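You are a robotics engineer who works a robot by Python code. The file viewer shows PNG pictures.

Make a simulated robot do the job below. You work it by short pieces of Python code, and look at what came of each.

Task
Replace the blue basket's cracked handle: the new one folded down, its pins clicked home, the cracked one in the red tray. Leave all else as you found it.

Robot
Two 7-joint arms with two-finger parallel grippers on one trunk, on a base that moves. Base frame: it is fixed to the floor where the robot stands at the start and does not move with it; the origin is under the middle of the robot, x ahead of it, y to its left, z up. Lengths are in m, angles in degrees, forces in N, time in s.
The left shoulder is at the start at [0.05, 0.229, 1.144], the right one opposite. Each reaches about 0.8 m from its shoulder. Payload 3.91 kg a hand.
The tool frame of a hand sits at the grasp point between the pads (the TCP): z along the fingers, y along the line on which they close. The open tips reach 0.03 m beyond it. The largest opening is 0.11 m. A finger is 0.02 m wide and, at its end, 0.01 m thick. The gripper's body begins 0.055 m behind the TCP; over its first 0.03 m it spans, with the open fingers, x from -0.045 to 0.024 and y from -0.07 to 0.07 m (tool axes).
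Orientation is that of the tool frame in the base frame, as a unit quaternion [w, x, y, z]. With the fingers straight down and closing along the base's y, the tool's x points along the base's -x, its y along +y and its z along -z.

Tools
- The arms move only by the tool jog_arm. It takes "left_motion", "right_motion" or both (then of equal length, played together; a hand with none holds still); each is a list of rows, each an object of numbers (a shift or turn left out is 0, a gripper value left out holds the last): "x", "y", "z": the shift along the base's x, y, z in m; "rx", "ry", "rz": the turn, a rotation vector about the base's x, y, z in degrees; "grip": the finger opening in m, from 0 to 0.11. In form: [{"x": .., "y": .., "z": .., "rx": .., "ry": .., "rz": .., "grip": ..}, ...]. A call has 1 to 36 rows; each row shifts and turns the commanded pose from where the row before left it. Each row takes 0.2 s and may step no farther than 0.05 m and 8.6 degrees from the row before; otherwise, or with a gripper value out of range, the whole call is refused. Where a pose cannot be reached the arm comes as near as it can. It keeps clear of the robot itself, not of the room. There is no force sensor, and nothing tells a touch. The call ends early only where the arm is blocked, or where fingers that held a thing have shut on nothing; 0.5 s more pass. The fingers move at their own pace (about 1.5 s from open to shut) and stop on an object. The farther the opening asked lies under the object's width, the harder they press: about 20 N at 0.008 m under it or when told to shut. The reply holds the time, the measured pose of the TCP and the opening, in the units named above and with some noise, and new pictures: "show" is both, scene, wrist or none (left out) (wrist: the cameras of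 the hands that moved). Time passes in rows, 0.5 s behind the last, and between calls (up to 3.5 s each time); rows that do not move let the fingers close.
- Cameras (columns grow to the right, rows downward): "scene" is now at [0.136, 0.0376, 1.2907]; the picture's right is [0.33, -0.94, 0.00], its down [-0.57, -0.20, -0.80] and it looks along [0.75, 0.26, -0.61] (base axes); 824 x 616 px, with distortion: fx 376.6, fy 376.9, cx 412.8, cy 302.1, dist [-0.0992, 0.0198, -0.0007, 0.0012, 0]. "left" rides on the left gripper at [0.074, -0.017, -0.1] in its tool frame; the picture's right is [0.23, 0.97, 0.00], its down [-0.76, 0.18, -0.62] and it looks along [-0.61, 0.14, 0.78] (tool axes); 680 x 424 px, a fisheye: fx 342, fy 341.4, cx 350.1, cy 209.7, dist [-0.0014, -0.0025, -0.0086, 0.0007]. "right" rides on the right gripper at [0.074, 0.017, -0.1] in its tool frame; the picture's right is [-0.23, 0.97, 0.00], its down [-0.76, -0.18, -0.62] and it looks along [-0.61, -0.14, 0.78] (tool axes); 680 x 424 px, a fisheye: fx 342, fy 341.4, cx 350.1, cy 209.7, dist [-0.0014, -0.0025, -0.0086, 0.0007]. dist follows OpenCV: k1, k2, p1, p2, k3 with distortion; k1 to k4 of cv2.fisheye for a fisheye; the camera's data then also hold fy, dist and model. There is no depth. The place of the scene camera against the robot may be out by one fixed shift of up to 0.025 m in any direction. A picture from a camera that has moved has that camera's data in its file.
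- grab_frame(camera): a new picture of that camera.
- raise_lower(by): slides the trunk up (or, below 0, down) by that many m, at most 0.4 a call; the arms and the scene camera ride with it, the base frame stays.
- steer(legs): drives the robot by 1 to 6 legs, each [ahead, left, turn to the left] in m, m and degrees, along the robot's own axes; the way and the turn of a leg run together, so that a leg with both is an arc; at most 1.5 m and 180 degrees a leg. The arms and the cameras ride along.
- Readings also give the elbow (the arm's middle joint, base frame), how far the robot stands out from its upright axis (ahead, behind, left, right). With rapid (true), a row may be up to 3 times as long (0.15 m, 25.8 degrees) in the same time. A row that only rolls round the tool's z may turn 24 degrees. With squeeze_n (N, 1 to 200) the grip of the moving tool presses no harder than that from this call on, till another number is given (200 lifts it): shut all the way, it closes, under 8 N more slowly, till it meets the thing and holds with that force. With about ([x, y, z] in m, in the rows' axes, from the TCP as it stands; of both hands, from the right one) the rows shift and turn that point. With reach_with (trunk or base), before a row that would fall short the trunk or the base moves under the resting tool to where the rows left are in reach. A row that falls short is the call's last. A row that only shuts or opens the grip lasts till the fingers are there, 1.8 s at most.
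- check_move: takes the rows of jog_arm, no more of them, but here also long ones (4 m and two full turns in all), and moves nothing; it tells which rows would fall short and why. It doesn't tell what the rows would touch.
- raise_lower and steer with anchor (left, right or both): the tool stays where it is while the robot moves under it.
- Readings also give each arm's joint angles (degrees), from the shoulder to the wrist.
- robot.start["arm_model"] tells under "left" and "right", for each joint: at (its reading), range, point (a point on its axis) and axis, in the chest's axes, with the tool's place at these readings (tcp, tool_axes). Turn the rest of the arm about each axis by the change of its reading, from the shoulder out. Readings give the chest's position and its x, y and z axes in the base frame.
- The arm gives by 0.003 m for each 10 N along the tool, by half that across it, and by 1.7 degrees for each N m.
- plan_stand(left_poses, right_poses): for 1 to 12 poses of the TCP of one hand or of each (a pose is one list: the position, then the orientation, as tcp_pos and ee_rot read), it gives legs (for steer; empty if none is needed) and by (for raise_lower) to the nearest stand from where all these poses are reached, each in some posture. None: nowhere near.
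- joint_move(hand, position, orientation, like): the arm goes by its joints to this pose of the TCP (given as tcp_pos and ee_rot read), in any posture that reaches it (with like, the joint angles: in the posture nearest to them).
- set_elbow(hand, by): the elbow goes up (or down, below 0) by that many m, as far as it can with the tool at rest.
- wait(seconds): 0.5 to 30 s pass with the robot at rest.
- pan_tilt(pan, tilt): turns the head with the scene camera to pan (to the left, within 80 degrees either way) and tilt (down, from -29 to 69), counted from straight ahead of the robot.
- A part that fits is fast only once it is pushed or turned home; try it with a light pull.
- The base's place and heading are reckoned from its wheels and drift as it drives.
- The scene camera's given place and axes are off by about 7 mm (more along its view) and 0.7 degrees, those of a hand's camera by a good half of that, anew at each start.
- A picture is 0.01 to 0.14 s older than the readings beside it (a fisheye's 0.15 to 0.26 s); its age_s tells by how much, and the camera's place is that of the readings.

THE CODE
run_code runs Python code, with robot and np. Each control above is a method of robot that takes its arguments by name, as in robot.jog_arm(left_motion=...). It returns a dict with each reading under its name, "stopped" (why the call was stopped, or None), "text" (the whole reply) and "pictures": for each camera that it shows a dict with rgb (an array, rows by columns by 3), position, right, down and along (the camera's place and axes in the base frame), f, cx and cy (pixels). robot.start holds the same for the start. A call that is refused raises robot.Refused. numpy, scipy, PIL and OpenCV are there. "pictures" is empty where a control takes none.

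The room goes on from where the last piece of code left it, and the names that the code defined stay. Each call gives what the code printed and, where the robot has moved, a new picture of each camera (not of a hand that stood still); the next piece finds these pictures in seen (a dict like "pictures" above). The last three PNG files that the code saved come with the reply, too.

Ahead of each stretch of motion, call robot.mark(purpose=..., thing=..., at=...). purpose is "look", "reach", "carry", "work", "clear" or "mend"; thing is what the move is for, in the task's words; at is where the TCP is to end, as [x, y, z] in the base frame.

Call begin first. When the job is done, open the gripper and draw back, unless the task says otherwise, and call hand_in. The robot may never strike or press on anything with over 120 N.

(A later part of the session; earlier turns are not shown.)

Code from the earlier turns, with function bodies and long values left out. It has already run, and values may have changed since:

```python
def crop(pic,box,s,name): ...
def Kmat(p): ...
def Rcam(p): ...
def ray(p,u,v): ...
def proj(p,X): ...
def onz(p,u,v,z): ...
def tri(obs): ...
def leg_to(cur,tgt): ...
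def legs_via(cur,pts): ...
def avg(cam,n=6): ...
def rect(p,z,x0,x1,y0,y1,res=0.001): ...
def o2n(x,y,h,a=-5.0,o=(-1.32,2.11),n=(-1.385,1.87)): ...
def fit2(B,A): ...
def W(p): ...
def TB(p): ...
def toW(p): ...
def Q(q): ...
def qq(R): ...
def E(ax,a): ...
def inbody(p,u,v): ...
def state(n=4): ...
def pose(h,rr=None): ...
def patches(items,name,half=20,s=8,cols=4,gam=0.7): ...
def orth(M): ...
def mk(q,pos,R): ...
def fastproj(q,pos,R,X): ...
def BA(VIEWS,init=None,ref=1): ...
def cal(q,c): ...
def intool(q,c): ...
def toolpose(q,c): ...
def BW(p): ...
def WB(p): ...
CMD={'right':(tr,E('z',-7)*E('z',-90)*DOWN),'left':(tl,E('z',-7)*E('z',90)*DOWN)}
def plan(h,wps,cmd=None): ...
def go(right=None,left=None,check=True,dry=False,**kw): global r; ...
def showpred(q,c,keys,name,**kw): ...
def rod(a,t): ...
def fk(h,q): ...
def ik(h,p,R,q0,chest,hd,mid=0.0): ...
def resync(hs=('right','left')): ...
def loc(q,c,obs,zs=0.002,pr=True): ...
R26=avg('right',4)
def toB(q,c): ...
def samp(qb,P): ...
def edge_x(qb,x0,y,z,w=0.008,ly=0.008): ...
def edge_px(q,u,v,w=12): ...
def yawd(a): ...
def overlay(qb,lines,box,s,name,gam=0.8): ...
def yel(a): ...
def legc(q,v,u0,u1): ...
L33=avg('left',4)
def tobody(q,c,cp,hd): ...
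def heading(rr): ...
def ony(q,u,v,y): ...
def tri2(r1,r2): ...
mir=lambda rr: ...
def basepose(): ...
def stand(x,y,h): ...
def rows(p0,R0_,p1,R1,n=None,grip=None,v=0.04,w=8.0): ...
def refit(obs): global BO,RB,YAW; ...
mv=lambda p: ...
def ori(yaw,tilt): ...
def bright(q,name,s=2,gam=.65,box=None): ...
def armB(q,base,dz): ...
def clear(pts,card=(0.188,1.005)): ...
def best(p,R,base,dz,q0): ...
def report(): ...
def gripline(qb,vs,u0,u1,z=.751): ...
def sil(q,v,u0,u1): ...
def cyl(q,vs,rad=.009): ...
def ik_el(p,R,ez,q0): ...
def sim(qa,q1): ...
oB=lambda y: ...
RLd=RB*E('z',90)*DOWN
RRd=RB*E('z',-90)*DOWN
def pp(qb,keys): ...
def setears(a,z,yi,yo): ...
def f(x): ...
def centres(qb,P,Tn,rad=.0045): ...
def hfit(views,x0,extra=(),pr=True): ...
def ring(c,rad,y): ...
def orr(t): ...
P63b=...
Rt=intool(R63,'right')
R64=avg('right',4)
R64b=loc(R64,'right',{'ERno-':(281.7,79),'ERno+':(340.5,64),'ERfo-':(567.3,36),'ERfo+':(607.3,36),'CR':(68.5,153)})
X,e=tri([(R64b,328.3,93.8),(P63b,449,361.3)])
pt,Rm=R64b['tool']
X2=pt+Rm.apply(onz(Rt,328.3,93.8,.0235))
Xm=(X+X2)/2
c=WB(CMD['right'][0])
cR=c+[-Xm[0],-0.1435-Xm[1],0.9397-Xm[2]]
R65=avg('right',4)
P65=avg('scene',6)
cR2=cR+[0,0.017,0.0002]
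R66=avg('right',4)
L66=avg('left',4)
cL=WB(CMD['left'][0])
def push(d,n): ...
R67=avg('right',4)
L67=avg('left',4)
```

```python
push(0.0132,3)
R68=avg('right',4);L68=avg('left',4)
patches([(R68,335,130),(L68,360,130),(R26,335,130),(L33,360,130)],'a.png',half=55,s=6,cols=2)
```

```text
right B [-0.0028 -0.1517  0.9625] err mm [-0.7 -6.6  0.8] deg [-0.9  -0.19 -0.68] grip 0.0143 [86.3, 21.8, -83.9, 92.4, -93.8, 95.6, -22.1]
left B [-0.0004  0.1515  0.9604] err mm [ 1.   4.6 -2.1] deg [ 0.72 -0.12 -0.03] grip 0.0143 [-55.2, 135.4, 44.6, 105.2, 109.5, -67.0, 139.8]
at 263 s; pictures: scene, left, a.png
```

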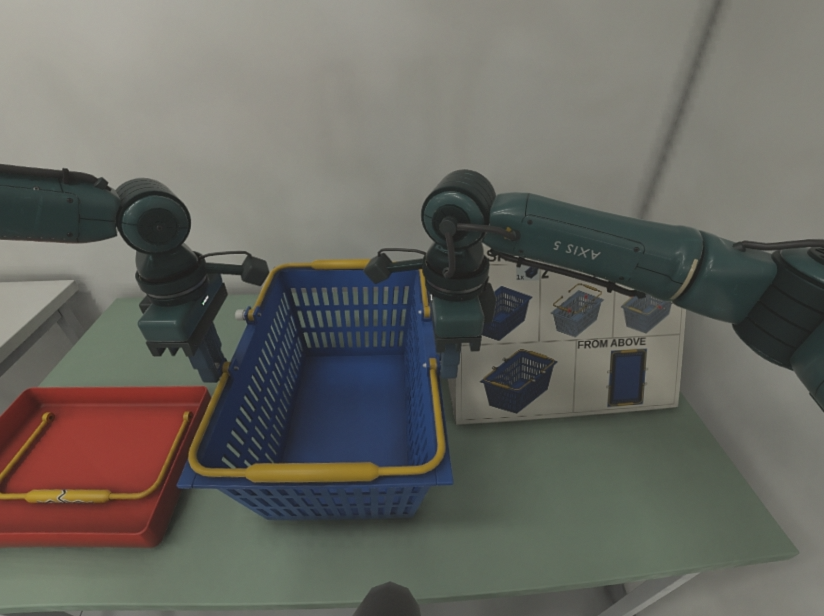

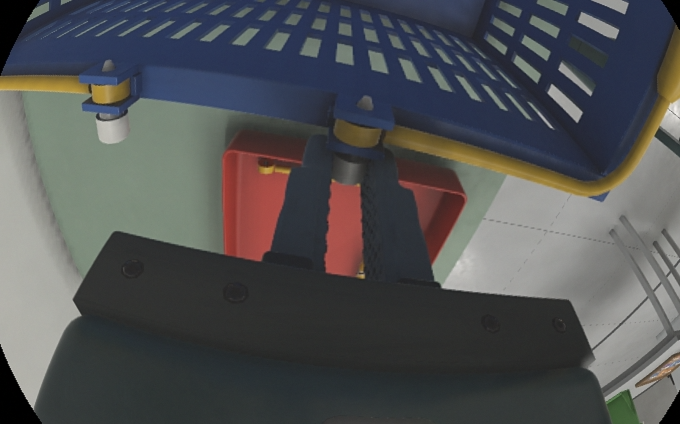

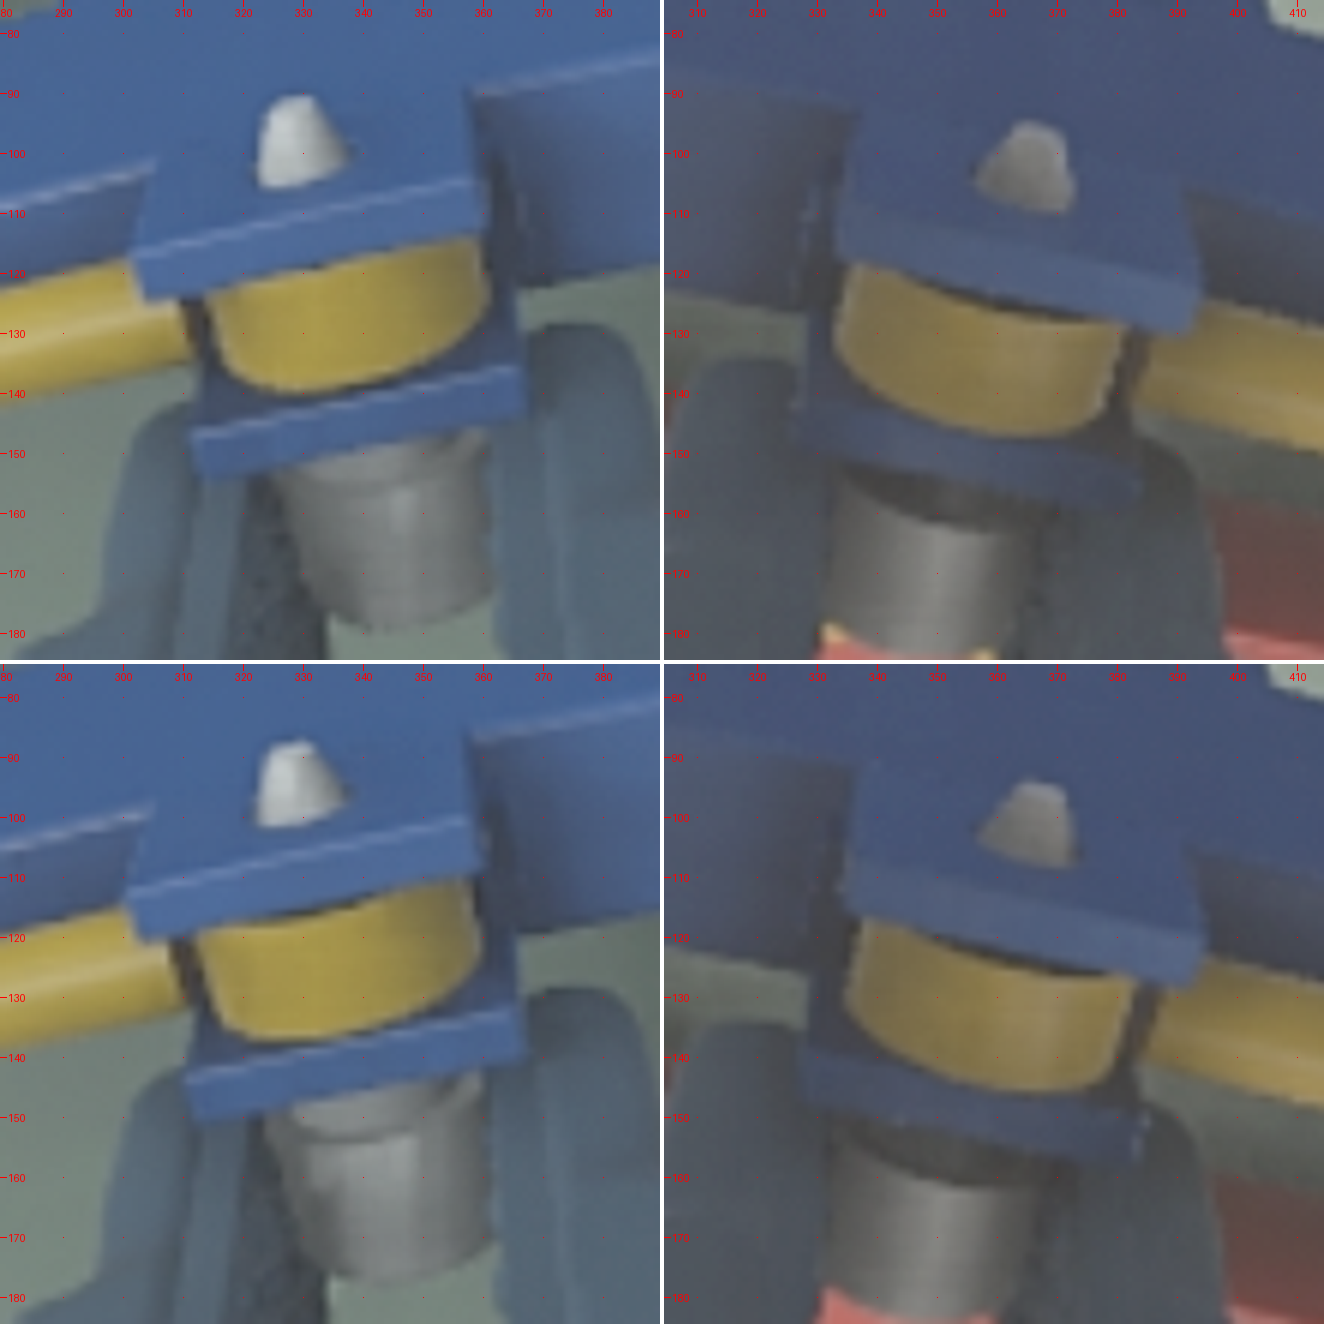

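```python
push(0.0068,4)
R69=avg('right',4);L69=avg('left',4)
patches([(R69,335,130),(L69,360,130),(R26,335,130),(L33,360,130)],'a.png',half=55,s=6,cols=2)
```

```text
right B [-0.0034 -0.1512  0.9623] err mm [-0.4  0.3  0.6] deg [ 0.07 -0.25 -0.27] grip 0.0143 [86.1, 22.3, -83.6, 93.0, -93.5, 94.8, -22.5]
left B [0.0003 0.1531 0.9614] err mm [ 1.1 -0.3 -1.1] deg [-0.42 -0.22 -0.11] grip 0.0143 [-55.1, 134.5, 44.6, 105.4, 109.7, -66.5, 139.0]
at 264 s; pictures: scene, a.png
```

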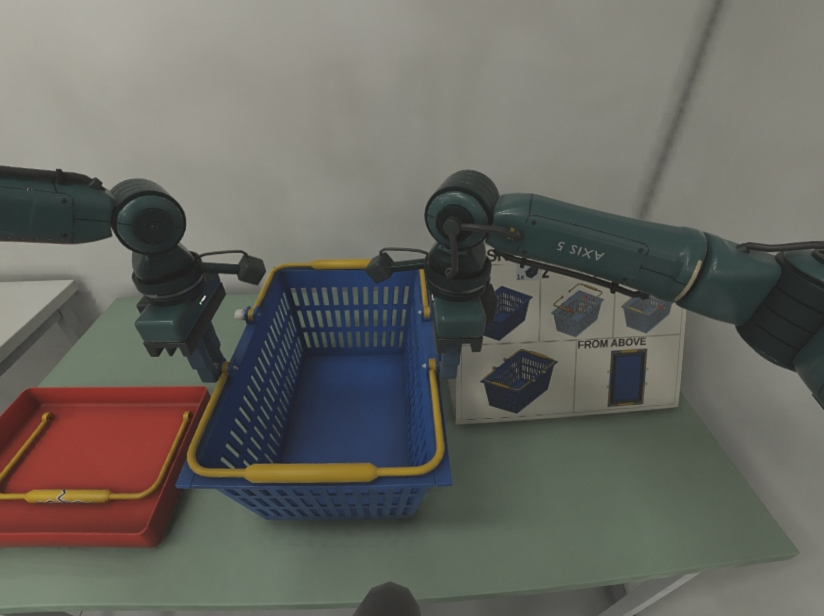

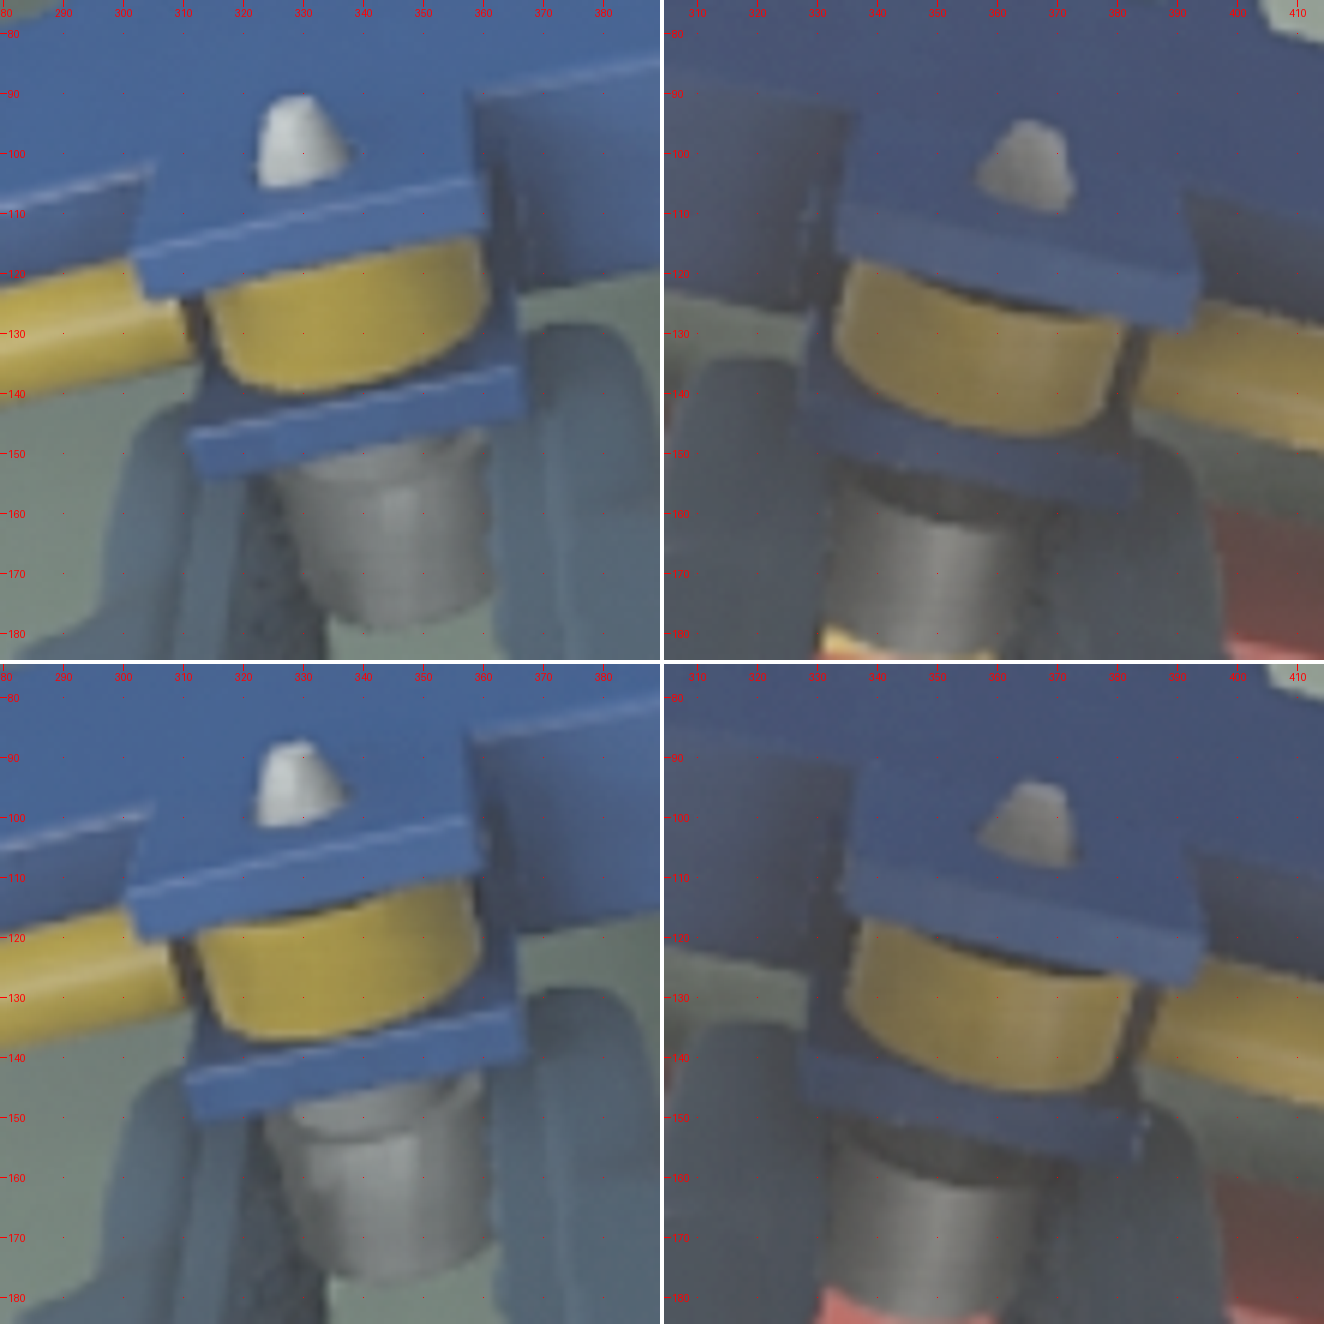

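```python
print(cR2,cL)
for k,v in CMD.items(): print(k,v)
print(BW([0,0,0.94]))
```

```text
[-0.003  -0.1583  0.9617] [-0.0008  0.16    0.9625]
right (array([ 0.4212, -0.402 ,  0.9617]), Rotation.from_matrix(array([[ 0.1166,  0.9932,  0.    ],
                            [ 0.9932, -0.1166,  0.    ],
                            [ 0.    ,  0.    , -1.    ]])))
left (array([ 0.4589, -0.0996,  0.9625]), Rotation.from_matrix(array([[-0.1166, -0.9932,  0.    ],
                            [-0.9932,  0.1166,  0.    ],
                            [-0.    ,  0.    , -1.    ]])))
[ 0.4418 -0.2519  0.94  ]
at 264 s; pictures: none, as the robot has not moved
```

```python
robot.mark(purpose="clear", thing="new handle's pins", at=[float(v) for v in BW([-0.06,-0.24,1.10])])
nR=cR2+[0,0.0085,0]; nL=cL+[0,-0.0085,0]
go(right=[(BW(nR),RRd,1),(None,None,1,0.036),(BW(nR+[0,-0.004,0.05]),RRd,3)],
   left=[(BW(nL),RLd,1),(None,None,1,0.036),(BW(nL+[0,0.004,0.05]),RLd,3)])
```

```text
right B [-0.0028 -0.1551  1.0126] err mm [-0.  -1.3  0.9] deg [ 0.07 -0.25 -0.27] grip 0.0357 [90.6, 22.5, -80.4, 92.5, -89.2, 99.5, -22.6]
left B [-0.0006  0.156   1.0115] err mm [ 0.2  0.4 -1. ] deg [-0.42 -0.22 -0.11] grip 0.0356 [-49.3, 133.8, 46.3, 104.4, 114.3, -72.6, 136.7]
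at 266 s; pictures: scene, right, left
```

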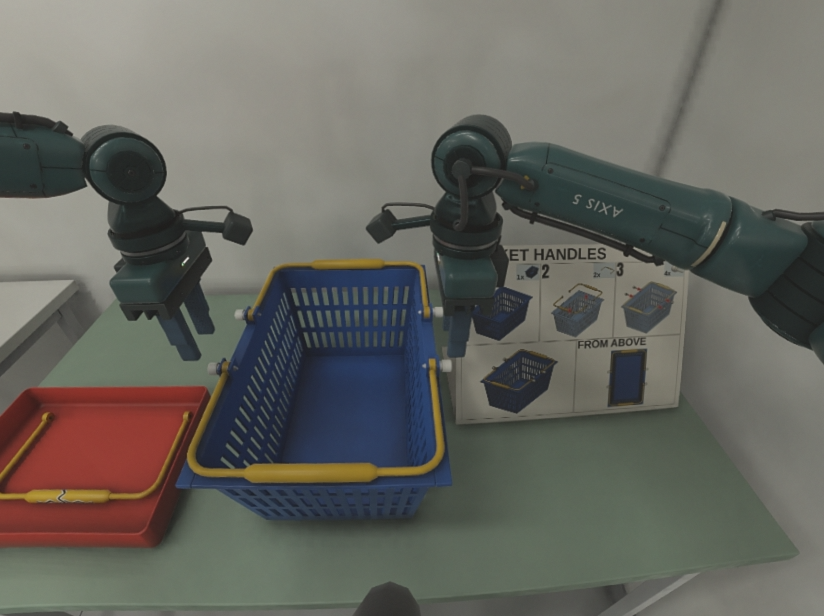

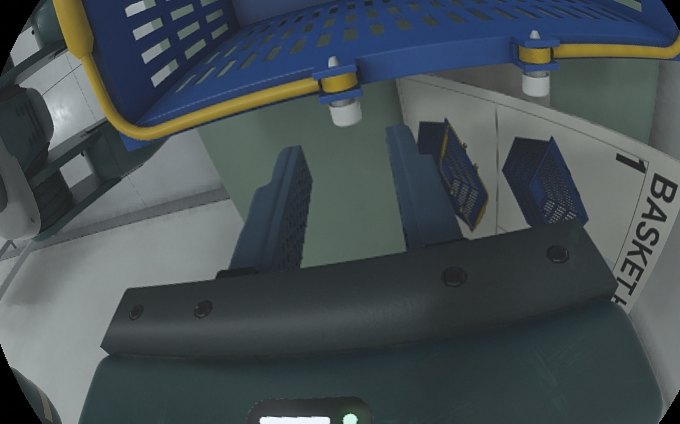

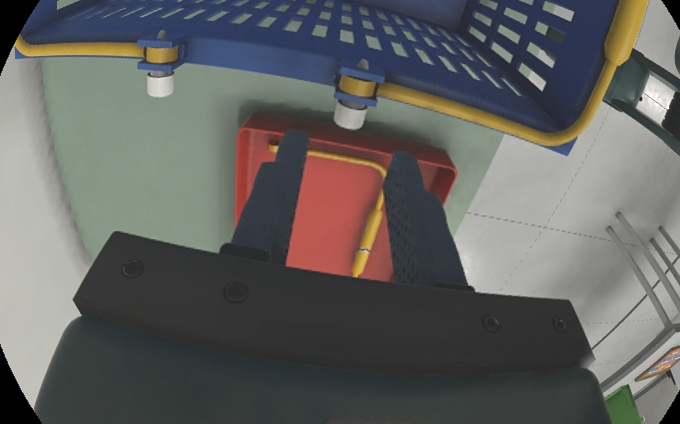

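```python
from PIL import Image
ims=[]
for cam,box in (('right',(280,10,600,150)),('left',(100,10,420,150))):
    a=np.mean([robot.grab_frame(camera=cam)['pictures'][cam]['rgb'].astype(float) for _ in range(5)],axis=0).astype(np.uint8)
    ims.append(Image.fromarray(a).crop(box).resize((1280,560),Image.LANCZOS))
o=Image.new('RGB',(1280,1120)); o.paste(ims[0],(0,0)); o.paste(ims[1],(0,560)); o.save('final_pins.png')
```

```text
at 266 s; pictures: final_pins.png
```

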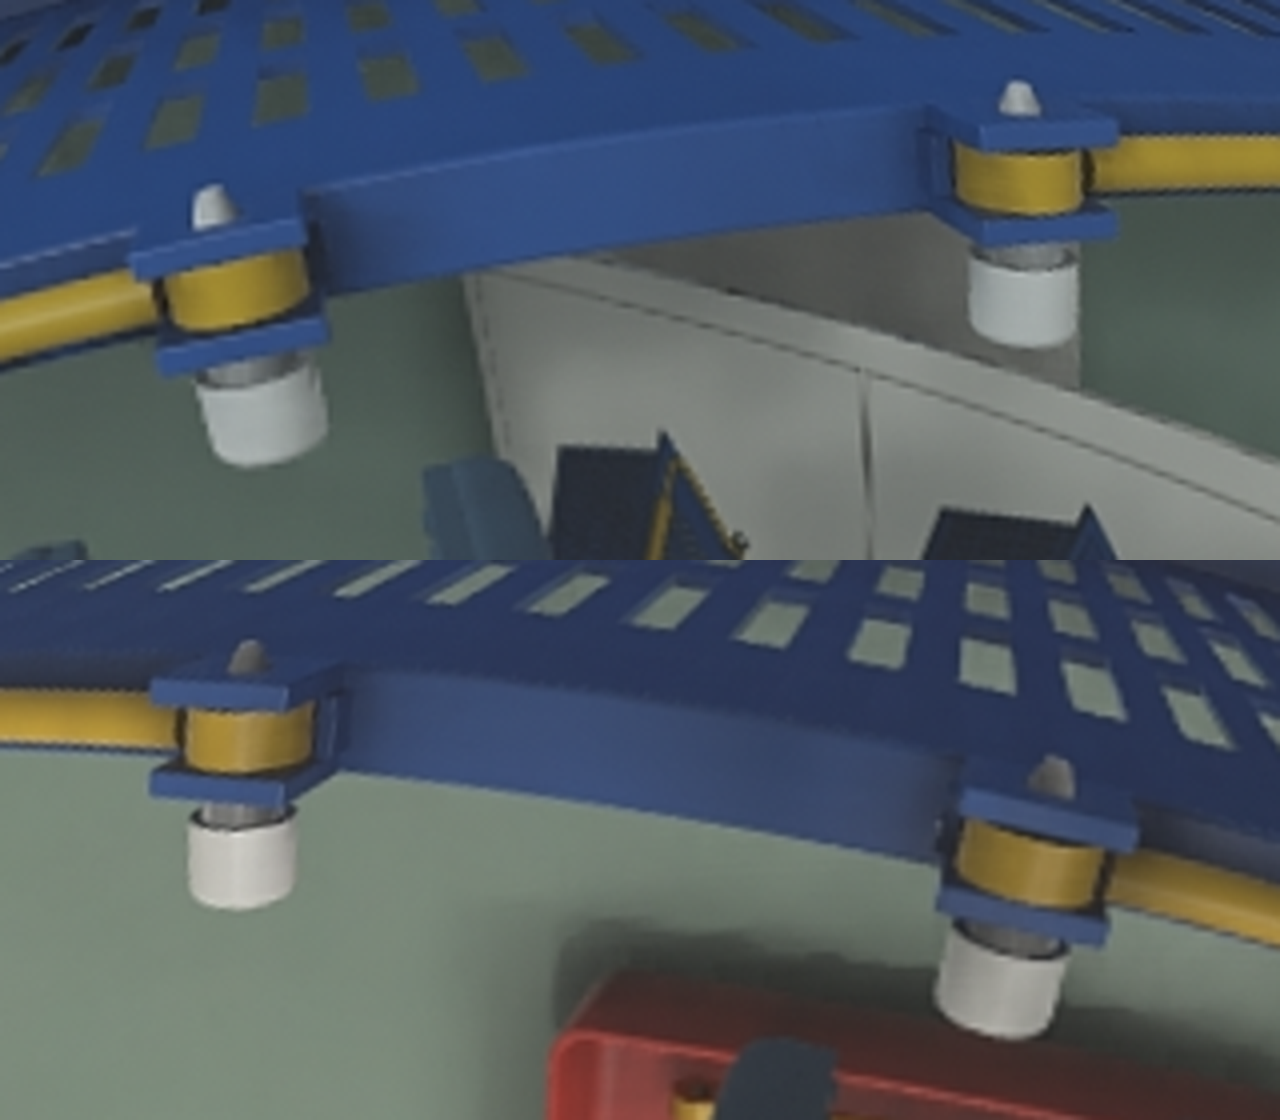

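```python
robot.mark(purpose="clear", thing="blue basket", at=[float(v) for v in BW([-0.06,-0.24,1.10])])
go(right=[(BW([-0.06,-0.24,1.10]),RRd,5,0.07)],left=[(BW([-0.06,0.26,1.10]),RLd,5,0.07)])
```

```text
right B [-0.0593 -0.2407  1.0992] err mm [ 0.6 -0.8 -0.8] deg [ 0.06 -0.41 -0.27] grip 0.0695 [106.5, 39.9, -83.5, 106.2, -72.9, 102.2, -23.8]
left B [-0.059   0.2616  1.0981] err mm [ 1.1  1.5 -1.9] deg [-0.18 -0.31 -0.2 ] grip 0.0691 [-29.8, 112.8, 44.9, 109.4, 112.8, -94.8, 127.2]
at 267 s; pictures: scene, right, left
```

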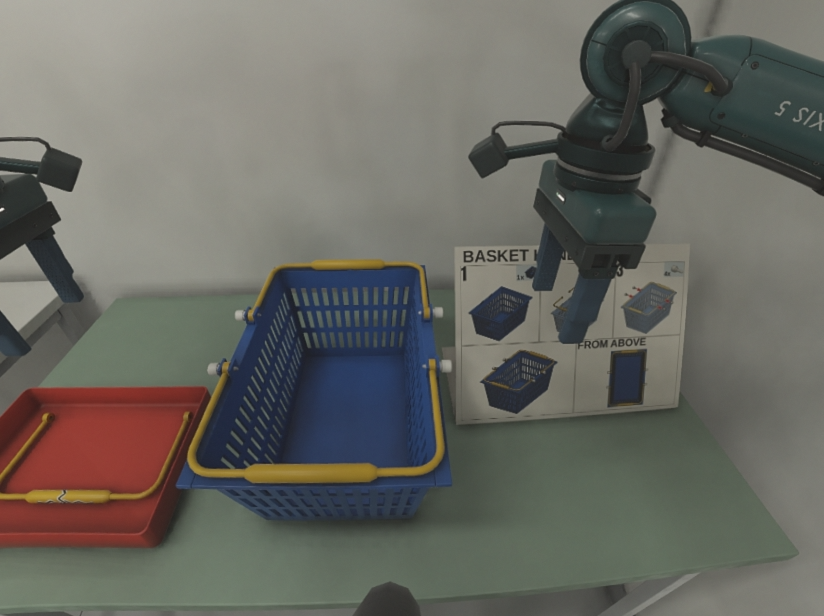

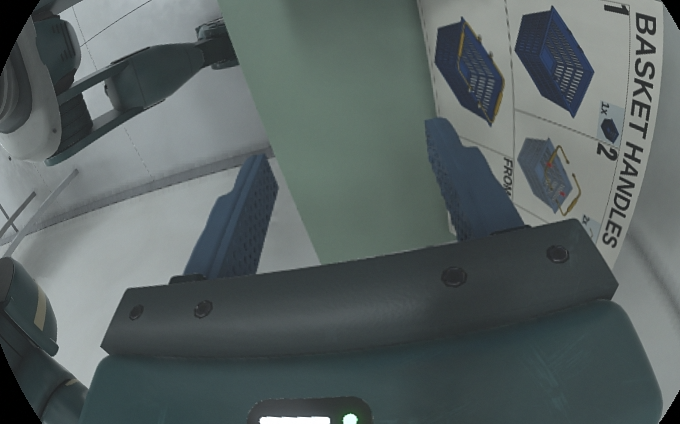

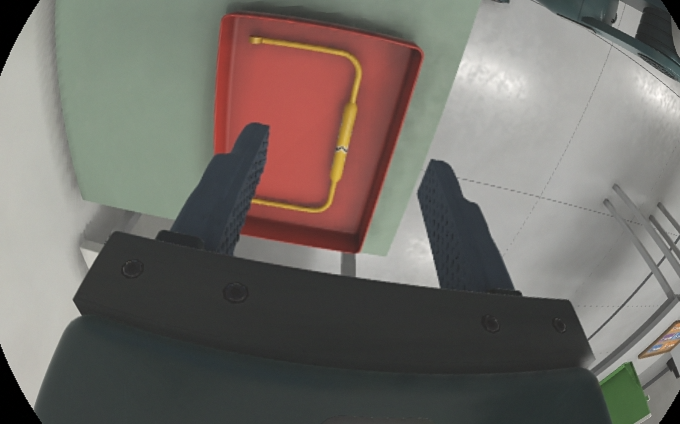

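Request:
hand_in()

```text
Handed in.
```

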